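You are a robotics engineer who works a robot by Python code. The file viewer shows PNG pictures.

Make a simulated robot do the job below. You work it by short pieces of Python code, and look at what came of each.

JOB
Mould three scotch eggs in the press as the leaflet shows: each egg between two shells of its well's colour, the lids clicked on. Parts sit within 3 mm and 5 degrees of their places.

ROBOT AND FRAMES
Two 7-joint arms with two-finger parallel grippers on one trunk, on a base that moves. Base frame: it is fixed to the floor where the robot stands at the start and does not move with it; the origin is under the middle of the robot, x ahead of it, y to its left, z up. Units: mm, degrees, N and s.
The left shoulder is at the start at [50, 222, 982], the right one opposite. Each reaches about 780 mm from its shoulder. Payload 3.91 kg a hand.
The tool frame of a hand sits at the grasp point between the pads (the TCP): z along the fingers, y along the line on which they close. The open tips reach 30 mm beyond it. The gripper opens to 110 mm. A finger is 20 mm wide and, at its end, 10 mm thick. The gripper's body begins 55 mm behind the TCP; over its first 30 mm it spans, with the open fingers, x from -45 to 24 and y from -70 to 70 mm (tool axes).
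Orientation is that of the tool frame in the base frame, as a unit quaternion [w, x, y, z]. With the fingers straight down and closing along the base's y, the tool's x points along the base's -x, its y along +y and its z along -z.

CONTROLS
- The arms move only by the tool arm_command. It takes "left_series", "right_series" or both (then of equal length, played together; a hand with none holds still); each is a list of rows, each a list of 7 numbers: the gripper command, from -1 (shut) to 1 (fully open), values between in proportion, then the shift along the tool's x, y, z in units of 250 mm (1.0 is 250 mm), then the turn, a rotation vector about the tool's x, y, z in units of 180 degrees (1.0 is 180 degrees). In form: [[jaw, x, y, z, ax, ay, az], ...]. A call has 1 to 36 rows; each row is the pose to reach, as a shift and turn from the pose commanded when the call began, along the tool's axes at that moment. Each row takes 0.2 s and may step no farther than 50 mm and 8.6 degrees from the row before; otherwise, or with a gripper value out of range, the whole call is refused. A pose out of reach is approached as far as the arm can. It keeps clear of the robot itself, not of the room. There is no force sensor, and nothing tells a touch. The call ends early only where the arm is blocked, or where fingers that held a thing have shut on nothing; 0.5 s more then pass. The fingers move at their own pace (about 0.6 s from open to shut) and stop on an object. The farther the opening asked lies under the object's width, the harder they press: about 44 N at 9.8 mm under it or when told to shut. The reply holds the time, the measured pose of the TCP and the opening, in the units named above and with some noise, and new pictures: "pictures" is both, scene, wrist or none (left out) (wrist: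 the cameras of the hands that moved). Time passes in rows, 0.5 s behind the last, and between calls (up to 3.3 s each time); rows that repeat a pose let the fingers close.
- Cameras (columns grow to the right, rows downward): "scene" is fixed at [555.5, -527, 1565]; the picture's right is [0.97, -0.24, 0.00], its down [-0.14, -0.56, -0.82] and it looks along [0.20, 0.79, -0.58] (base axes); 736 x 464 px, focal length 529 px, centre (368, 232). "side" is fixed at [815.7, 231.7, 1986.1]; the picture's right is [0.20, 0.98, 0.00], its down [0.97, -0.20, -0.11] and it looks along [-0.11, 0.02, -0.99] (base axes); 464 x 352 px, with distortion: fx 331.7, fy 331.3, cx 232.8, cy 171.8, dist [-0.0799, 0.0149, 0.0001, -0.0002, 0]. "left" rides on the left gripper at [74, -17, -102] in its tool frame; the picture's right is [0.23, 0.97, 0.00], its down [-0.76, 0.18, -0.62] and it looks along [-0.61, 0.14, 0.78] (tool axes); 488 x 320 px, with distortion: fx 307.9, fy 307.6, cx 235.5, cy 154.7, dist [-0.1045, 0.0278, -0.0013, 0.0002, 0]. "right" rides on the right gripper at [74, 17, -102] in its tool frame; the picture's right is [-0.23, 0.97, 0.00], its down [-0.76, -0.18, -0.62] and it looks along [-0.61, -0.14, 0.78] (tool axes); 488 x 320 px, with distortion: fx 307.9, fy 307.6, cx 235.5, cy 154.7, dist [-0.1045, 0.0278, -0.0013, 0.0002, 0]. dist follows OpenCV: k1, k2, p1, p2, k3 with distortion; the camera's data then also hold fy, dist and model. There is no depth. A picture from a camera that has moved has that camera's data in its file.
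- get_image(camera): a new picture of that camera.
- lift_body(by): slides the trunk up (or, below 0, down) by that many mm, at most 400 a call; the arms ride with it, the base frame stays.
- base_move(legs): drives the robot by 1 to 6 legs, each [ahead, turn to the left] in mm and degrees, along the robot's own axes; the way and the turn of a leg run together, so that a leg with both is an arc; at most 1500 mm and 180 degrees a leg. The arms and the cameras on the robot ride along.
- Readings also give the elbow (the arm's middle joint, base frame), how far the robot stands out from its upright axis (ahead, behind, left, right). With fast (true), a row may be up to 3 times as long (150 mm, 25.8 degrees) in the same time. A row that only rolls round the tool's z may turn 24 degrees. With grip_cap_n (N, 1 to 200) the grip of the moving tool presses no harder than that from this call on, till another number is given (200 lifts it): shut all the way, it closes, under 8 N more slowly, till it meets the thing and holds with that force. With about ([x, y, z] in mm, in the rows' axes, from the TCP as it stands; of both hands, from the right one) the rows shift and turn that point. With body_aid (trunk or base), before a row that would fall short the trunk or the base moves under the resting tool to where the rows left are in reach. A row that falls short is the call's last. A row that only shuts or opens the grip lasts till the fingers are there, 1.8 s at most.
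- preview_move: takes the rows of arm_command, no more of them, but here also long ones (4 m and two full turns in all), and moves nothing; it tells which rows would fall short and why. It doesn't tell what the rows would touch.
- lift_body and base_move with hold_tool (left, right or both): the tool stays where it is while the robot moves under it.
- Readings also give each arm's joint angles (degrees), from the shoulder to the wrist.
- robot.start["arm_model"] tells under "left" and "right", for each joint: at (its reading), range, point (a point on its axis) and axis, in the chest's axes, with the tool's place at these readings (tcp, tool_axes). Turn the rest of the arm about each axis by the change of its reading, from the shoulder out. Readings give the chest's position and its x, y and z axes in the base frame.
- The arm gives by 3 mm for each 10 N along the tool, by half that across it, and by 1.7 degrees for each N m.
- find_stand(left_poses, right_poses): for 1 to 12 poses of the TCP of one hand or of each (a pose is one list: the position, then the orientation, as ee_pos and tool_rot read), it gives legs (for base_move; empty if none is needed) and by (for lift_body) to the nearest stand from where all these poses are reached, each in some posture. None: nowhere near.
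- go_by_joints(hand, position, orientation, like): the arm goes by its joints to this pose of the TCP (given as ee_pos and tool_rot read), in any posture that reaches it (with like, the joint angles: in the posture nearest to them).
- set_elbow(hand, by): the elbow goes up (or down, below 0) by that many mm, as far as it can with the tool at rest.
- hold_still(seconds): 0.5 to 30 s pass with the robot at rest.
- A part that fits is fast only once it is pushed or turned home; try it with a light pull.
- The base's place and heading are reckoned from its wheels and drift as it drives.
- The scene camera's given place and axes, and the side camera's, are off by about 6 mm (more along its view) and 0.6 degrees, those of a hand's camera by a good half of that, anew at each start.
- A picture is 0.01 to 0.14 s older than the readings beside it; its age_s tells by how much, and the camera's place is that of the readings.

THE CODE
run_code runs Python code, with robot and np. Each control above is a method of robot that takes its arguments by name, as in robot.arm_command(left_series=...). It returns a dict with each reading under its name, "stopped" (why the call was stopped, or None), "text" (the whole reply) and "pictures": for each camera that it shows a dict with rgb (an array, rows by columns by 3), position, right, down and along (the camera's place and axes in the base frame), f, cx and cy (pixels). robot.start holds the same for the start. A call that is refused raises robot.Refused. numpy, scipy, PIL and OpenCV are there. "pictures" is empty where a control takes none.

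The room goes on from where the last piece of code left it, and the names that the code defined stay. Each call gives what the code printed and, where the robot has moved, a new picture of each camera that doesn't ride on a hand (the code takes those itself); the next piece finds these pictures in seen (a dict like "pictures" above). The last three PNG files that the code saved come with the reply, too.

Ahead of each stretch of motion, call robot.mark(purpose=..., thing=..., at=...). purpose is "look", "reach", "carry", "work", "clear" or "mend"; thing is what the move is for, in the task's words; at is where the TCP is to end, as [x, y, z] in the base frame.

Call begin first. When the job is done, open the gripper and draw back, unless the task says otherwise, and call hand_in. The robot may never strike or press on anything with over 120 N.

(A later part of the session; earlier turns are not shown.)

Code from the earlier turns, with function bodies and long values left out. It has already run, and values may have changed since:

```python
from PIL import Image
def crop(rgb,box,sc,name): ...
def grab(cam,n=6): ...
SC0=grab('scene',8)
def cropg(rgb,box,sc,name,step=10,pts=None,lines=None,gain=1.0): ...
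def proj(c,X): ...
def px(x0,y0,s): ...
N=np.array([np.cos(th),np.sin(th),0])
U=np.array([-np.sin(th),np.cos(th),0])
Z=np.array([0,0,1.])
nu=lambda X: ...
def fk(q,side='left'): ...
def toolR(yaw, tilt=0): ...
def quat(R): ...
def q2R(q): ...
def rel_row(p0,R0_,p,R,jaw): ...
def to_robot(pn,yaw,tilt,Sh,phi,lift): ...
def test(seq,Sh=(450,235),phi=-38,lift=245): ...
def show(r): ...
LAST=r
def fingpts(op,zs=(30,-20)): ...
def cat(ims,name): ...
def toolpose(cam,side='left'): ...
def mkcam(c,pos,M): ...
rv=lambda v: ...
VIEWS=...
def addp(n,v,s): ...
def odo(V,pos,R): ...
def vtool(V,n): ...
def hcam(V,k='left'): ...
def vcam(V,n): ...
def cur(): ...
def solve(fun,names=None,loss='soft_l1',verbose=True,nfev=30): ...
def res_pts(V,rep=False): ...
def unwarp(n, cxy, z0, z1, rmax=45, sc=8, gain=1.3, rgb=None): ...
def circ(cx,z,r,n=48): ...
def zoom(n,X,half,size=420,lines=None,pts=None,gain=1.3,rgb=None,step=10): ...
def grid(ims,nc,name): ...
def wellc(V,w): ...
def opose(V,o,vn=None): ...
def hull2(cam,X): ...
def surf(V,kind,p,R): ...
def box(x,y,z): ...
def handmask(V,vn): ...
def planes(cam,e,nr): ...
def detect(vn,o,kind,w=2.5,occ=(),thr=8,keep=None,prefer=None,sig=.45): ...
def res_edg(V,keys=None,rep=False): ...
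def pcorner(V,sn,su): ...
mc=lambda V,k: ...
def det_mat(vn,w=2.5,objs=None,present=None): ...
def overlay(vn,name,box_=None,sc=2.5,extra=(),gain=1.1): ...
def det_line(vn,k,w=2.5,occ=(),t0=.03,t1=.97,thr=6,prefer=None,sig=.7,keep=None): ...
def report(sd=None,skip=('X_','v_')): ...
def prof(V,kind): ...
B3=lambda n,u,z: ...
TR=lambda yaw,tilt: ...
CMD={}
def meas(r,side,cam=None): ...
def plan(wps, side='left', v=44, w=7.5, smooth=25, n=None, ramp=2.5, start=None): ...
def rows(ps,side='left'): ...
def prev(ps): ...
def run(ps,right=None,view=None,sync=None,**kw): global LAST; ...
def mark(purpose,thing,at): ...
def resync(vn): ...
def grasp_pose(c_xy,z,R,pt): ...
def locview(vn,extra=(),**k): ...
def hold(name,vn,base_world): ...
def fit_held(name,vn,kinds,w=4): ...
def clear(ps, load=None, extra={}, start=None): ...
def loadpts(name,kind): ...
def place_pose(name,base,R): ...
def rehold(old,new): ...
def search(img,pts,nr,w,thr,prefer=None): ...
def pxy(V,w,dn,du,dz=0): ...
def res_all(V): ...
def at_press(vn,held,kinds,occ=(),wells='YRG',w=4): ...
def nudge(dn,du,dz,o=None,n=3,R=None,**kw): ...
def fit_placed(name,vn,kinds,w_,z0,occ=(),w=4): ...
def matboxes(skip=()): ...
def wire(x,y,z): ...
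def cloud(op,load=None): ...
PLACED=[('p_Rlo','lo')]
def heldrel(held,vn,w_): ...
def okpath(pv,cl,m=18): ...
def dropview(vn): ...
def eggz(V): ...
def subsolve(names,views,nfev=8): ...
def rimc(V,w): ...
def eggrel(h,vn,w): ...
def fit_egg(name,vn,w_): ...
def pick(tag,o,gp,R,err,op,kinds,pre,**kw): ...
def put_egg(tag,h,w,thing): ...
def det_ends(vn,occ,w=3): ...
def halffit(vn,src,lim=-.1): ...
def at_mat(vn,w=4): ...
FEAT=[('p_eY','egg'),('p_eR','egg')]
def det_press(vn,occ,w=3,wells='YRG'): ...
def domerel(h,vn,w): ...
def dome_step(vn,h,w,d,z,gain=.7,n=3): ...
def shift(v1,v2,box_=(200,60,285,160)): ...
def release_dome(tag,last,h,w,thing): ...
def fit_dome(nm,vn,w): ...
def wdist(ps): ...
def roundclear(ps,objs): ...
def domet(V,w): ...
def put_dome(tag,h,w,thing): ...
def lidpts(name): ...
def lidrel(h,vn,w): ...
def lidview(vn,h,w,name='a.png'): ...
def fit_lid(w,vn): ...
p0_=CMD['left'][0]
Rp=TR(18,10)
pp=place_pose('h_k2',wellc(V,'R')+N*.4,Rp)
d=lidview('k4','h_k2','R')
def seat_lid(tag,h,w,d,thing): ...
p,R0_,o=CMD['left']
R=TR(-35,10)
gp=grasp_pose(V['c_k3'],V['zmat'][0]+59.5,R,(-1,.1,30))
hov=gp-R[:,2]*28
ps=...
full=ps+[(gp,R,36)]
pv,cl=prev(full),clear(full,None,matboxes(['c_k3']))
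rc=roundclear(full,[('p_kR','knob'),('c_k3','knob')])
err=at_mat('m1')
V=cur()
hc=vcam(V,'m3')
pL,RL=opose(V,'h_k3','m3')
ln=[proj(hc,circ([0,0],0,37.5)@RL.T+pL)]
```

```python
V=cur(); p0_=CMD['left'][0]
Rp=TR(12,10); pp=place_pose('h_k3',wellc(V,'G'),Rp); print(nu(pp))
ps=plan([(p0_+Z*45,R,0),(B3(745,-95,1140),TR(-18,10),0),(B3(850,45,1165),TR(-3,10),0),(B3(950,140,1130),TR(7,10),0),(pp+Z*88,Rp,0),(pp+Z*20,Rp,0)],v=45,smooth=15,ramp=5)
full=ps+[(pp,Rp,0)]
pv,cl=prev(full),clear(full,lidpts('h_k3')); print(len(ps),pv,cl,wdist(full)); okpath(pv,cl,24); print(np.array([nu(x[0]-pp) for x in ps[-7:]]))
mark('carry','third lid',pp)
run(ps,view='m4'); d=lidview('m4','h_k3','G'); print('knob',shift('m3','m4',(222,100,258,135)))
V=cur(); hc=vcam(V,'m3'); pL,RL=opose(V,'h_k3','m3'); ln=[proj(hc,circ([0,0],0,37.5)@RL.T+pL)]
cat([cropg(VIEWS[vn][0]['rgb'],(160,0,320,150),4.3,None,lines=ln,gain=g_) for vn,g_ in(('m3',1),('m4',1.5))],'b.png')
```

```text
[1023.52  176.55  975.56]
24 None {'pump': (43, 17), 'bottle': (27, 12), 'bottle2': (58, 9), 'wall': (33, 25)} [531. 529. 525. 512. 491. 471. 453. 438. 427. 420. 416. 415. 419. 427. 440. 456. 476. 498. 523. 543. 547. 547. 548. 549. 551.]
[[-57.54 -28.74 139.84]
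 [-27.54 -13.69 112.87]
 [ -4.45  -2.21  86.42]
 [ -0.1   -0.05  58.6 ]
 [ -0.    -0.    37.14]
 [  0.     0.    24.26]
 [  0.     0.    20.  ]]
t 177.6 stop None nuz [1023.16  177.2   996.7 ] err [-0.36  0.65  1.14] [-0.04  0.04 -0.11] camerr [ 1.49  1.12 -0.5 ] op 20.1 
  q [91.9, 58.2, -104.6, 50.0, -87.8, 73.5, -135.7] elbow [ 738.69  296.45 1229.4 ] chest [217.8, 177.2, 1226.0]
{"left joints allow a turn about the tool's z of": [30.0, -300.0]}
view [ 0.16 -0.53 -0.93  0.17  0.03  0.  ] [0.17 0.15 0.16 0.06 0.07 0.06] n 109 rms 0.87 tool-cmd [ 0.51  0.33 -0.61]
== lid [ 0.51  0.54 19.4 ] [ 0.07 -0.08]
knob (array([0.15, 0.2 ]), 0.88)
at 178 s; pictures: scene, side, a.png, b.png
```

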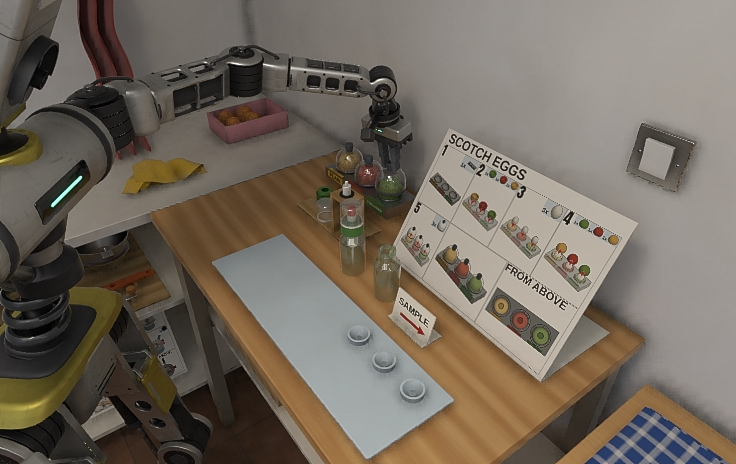

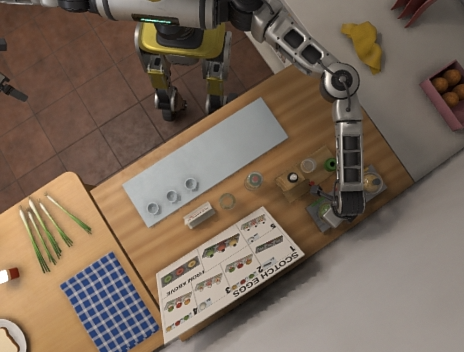

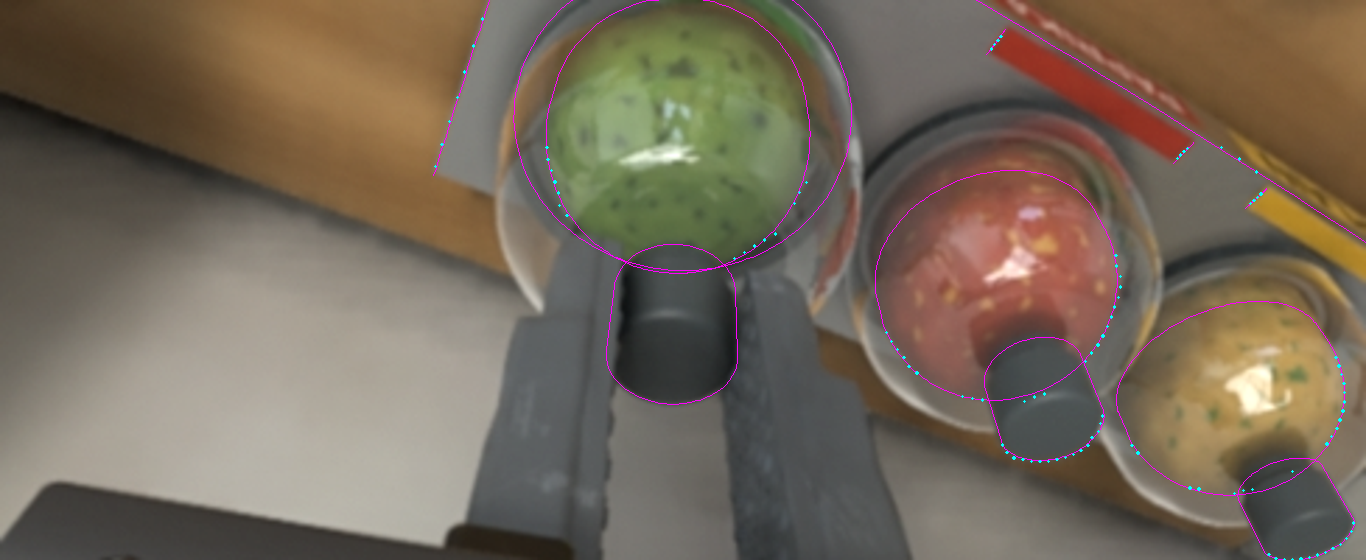

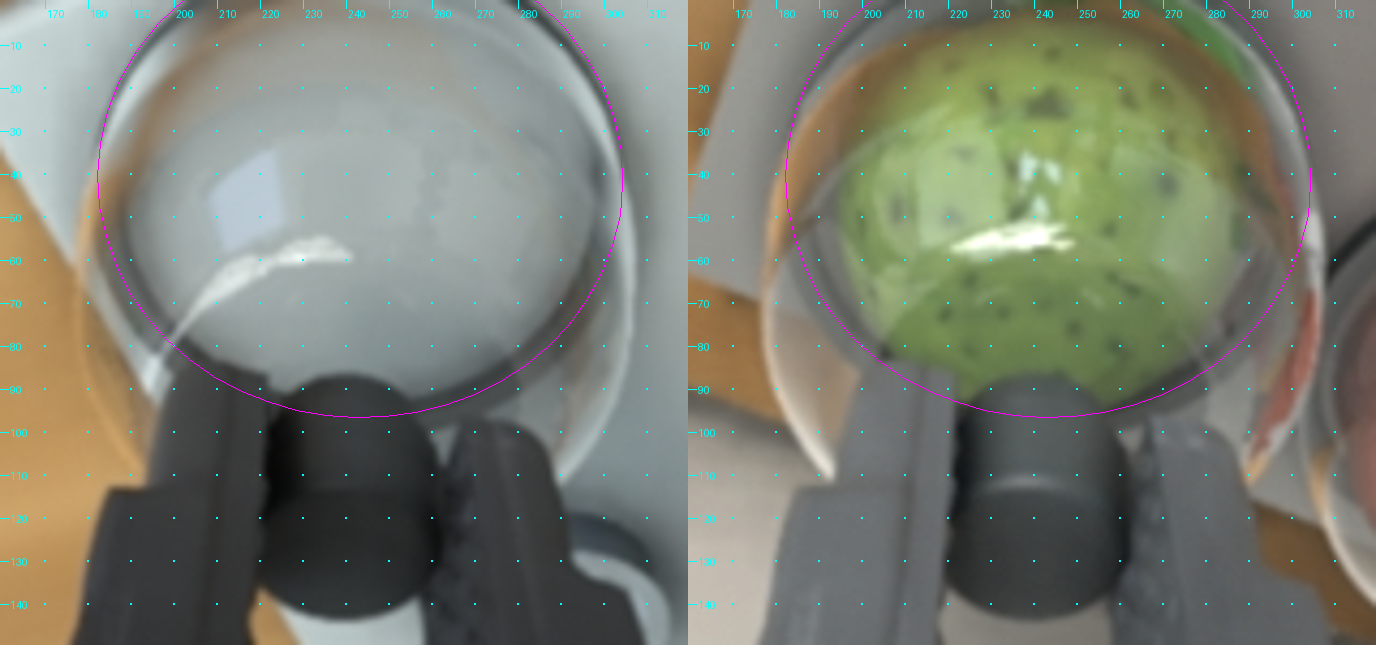

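```python
seat_lid('m','h_k3','G',d,'third lid')
```

```text
t 178.8 stop None nuz [1022.16  176.84  978.2 ] err [-0.63  1.05  2.53] [-0.01 -0.08  0.03] camerr [1.09 0.83 1.92] op 20.1 
  q [89.4, 57.8, -104.5, 49.6, -87.5, 71.1, -135.4] elbow [ 738.38  295.93 1220.5 ] chest [217.3, 177.5, 1226.0]
{"left joints allow a turn about the tool's z of": [30.0, -300.0]}
view [ 0.06 -0.38 -1.25  0.09  0.02  0.02] [0.15 0.13 0.15 0.06 0.07 0.06] n 94 rms 0.70 tool-cmd [0.14 0.56 0.97]
== lid [-0.48 -0.08  1.08] [ 0.   -0.02]
t 179.6 stop None nuz [1022.16  176.84  976.1 ] err [-1.23  0.9   7.73] [-0.04  0.03  0.04] camerr [-0.15  0.12  6.4 ] op 20.1 
  q [89.0, 57.4, -104.4, 49.0, -87.4, 71.0, -135.5] elbow [ 736.97  295.63 1218.3 ] chest [216.7, 177.7, 1225.7]
{"left joints allow a turn about the tool's z of": [30.0, -300.0]}
view [-0.34 -0.21 -0.1   0.1   0.03  0.04] [0.15 0.14 0.15 0.06 0.07 0.06] n 92 rms 0.65 tool-cmd [-1.09  0.44  6.97]
== lid [-1.29  0.01 -0.23] [ 0.11 -0.05]
knob (array([ 0.29, -0.02]), 0.99)
t 180.4 stop None nuz [1022.29  176.9   976.2 ] err [-0.3   1.15 -3.47] [-0.09  0.14  0.15] camerr [ 0.17  0.69 -3.01] op 20.1 
  q [89.5, 58.0, -104.4, 50.1, -87.7, 71.4, -135.0] elbow [ 734.77  300.92 1219.1 ] chest [217.1, 178.4, 1225.8]
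{"left joints allow a turn about the tool's z of": [30.0, -300.0]}
view [-0.04 -0.23 -0.96  0.09  0.05 -0.02] [0.15 0.14 0.15 0.06 0.07 0.06] n 91 rms 0.69 tool-cmd [-0.19  0.72 -4.2 ]
== lid [-1.43 -0.01 -0.11] [0.27 0.01]
knob (array([ 0.32, -0.17]), 0.99)
t 181.1 stop None nuz [1022.34  175.15  980.4 ] err [-0.24 -0.59  0.73] [0.01 0.17 0.27] camerr [ 1.47  0.16 -0.11] op 36.5 
  q [89.8, 57.7, -104.3, 49.5, -87.6, 71.8, -135.4] elbow [ 735.55  296.94 1217.7 ] chest [216.8, 178.1, 1226.2]
{"left joints allow a turn about the tool's z of": [30.0, -300.0]}
view [ 0.13  0.32 -0.48  0.13  0.01  0.01] [0.15 0.13 0.15 0.06 0.07 0.06] n 96 rms 0.70 tool-cmd [ 0.86  0.04 -0.16]
== lid [-0.3  -0.58  3.93] [ 0.21 -0.06]
hand sprang up by 4.041189216230009
('m8', 'p_kG', 'knob') 43 mean 0.03 rms 0.47
p_kG rel. well [ 0.49  0.75 -2.23] [0.32 0.4  0.35 0.27 0.27]
at 181 s; pictures: scene, side, a.png
```

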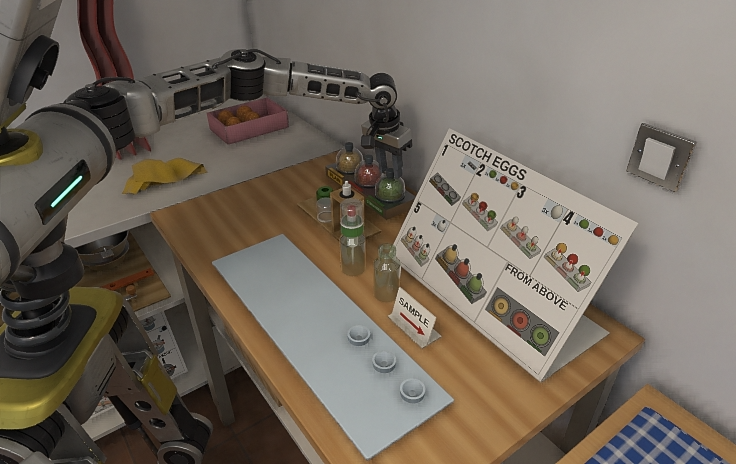

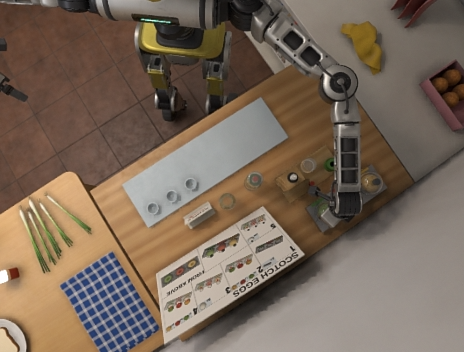

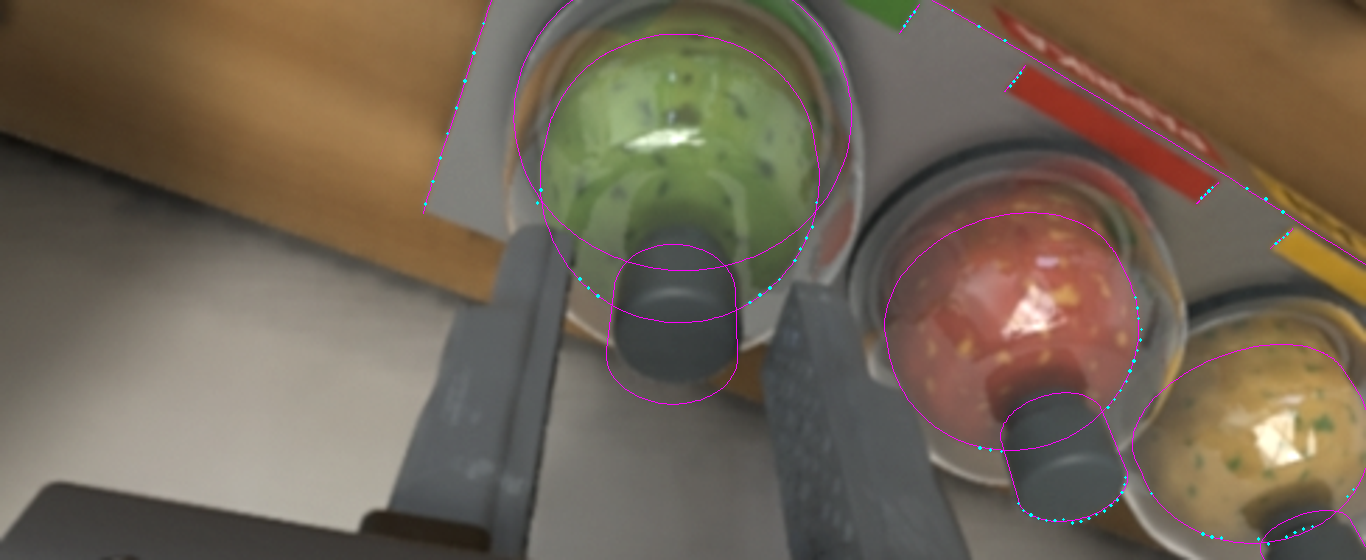

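```python
p,R0_,o=CMD['left']; end=B3(790,245,1095)
ps=plan([(p+Z*45,R0_,45),(B3(950,200,1070),TR(8,8),90),(end,TR(0,0),110)],v=42,smooth=15,ramp=3)
pv,cl=prev(ps),clear(ps); print(len(ps),pv,cl,roundclear(ps,[('p_kG','knob'),('p_kR','knob')])); okpath(pv,cl,25)
mark('clear','the press with the three scotch eggs',end)
run(ps,view='z')
crop(VIEWS['z'][0]['rgb'],(0,40,488,260),2.8,'a.png')
SC5=grab('scene',8); SD5=grab('side',8); VIEWS['sc5']=(SC5,'sc',1)
V=cur(); ln=[]
for w in 'YRG':
    wc=wellc(V,w); ln+=[proj(vcam(V,'sc5'),circ(wc,wc[2],37.5)),proj(vcam(V,'sc5'),circ(wc,wc[2]+72.8,10.6))]
cat([cropg(SC5['rgb'],(318,132,422,225),7,None,step=0,gain=1.4),cropg(SC5['rgb'],(318,132,422,225),7,None,step=0,lines=ln,gain=1.4)],'b.png')
df=np.abs(SC5['rgb'].astype(float)-SC0['rgb']).mean(2); Image.fromarray(np.clip(df*5,0,255).astype(np.uint8)).resize((1288,812)).save('c.png')
print(LAST['right_opening'],LAST['left_opening'])
```

```text
11 None {'pump': (43, 7), 'wall': (34, 1)} {'p_kG': (np.float64(10.7), 1), 'p_kR': (np.float64(44.4), 1)}
t 183.6 stop None nuz [ 790.61  244.36 1094.3 ] err [ 0.61 -0.64 -0.7 ] [0.09 0.13 0.09] camerr [ 1.79  0.47 -0.1 ] op 109.3 
  q [106.9, 98.7, -93.1, 115.0, -86.6, 103.7, -123.3] elbow [ 620.76  467.16 1217.  ] chest [216.7, 178.0, 1226.2]
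{"left joints allow a turn about the tool's z of": [40.0, -290.0]}
109.6 109.3
at 184 s; pictures: scene, side, a.png, b.png, c.png
```

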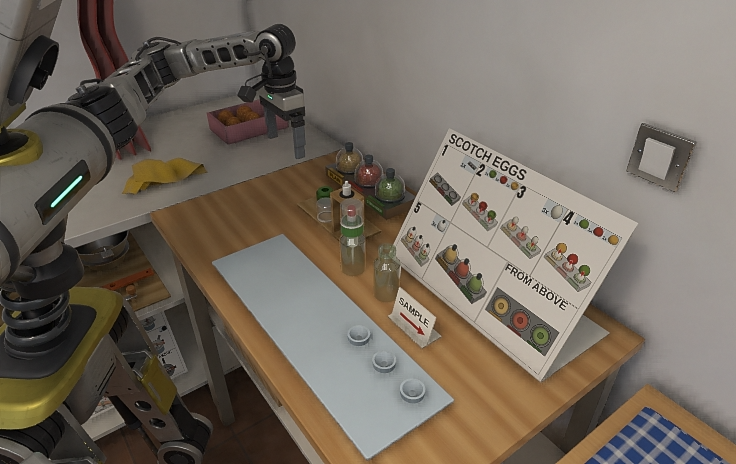

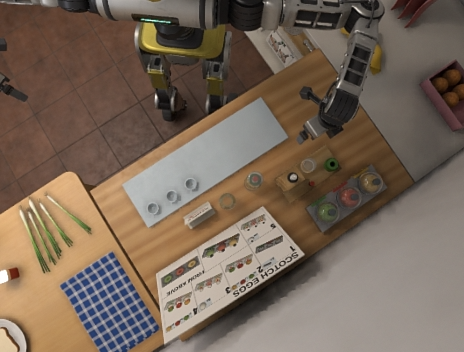

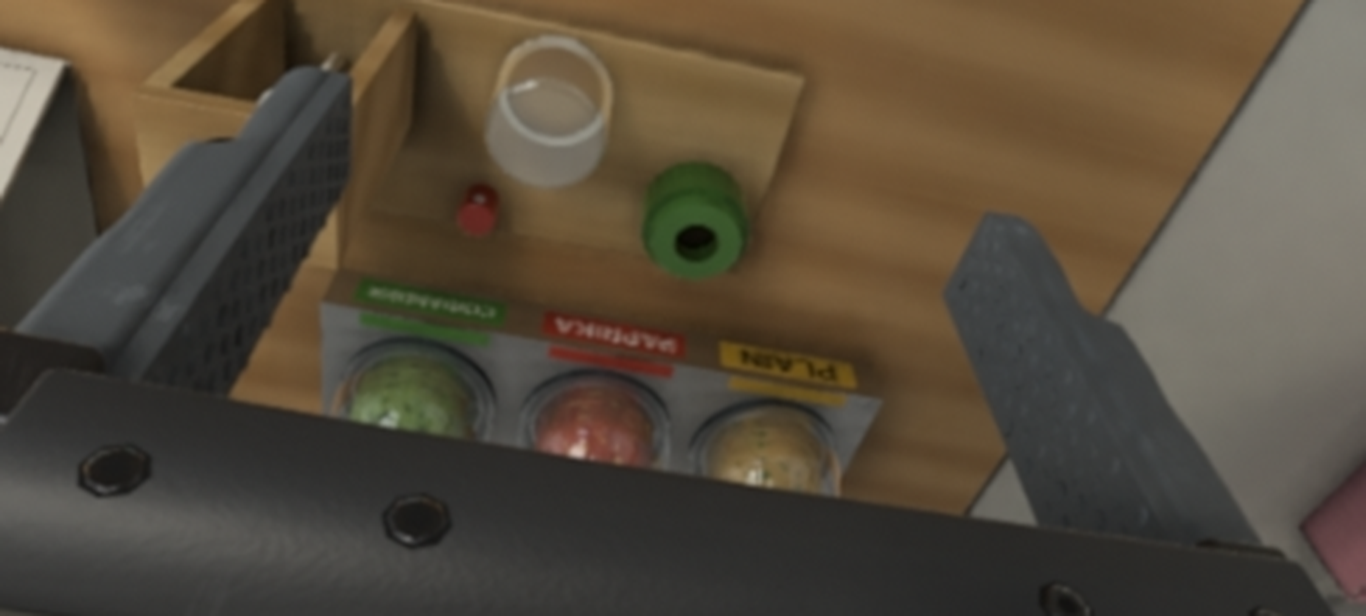

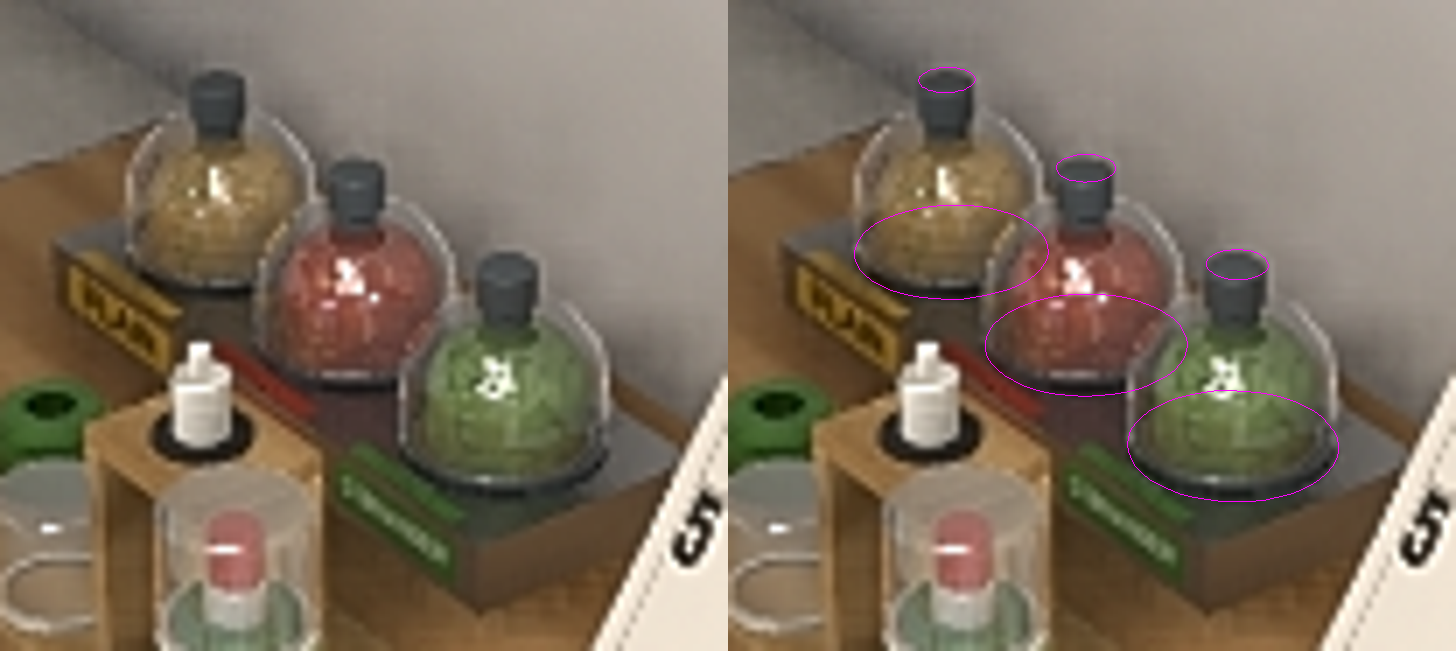

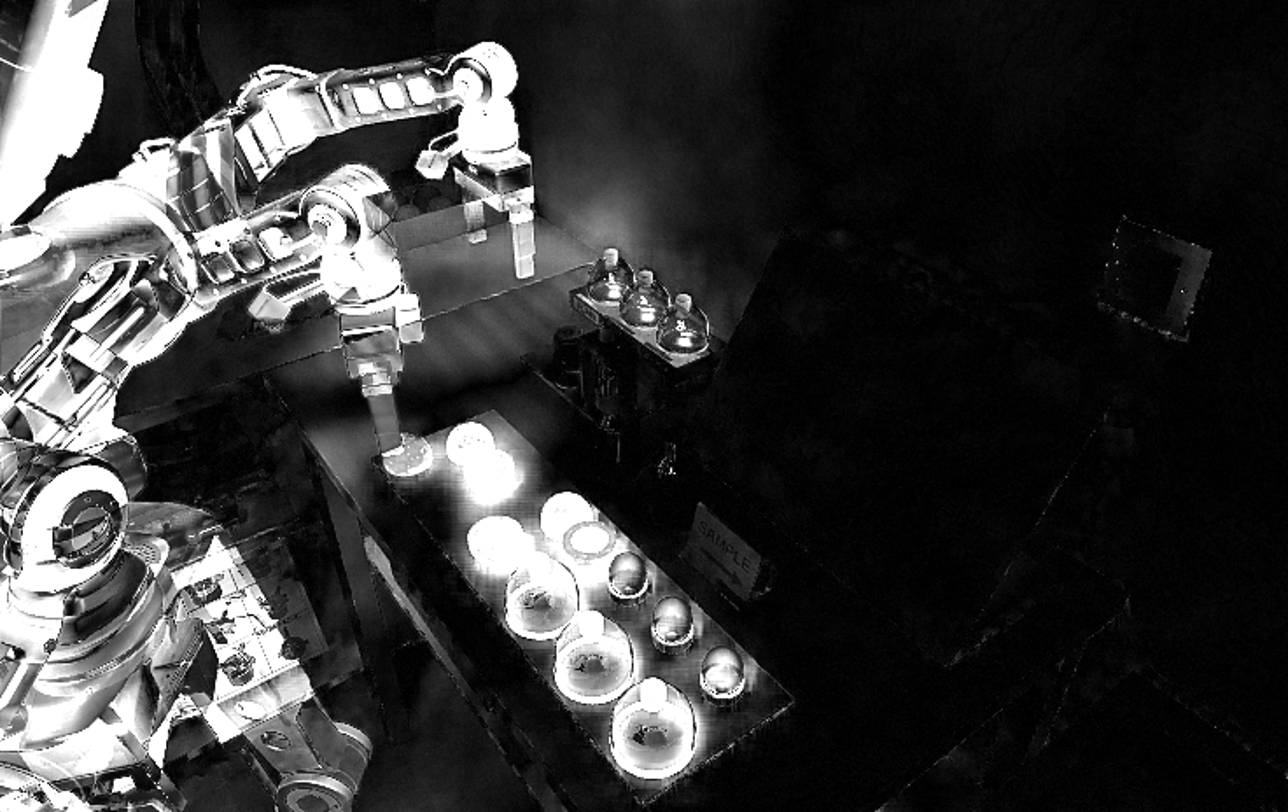

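Request:
hand_in()

```text
Handed in.
```

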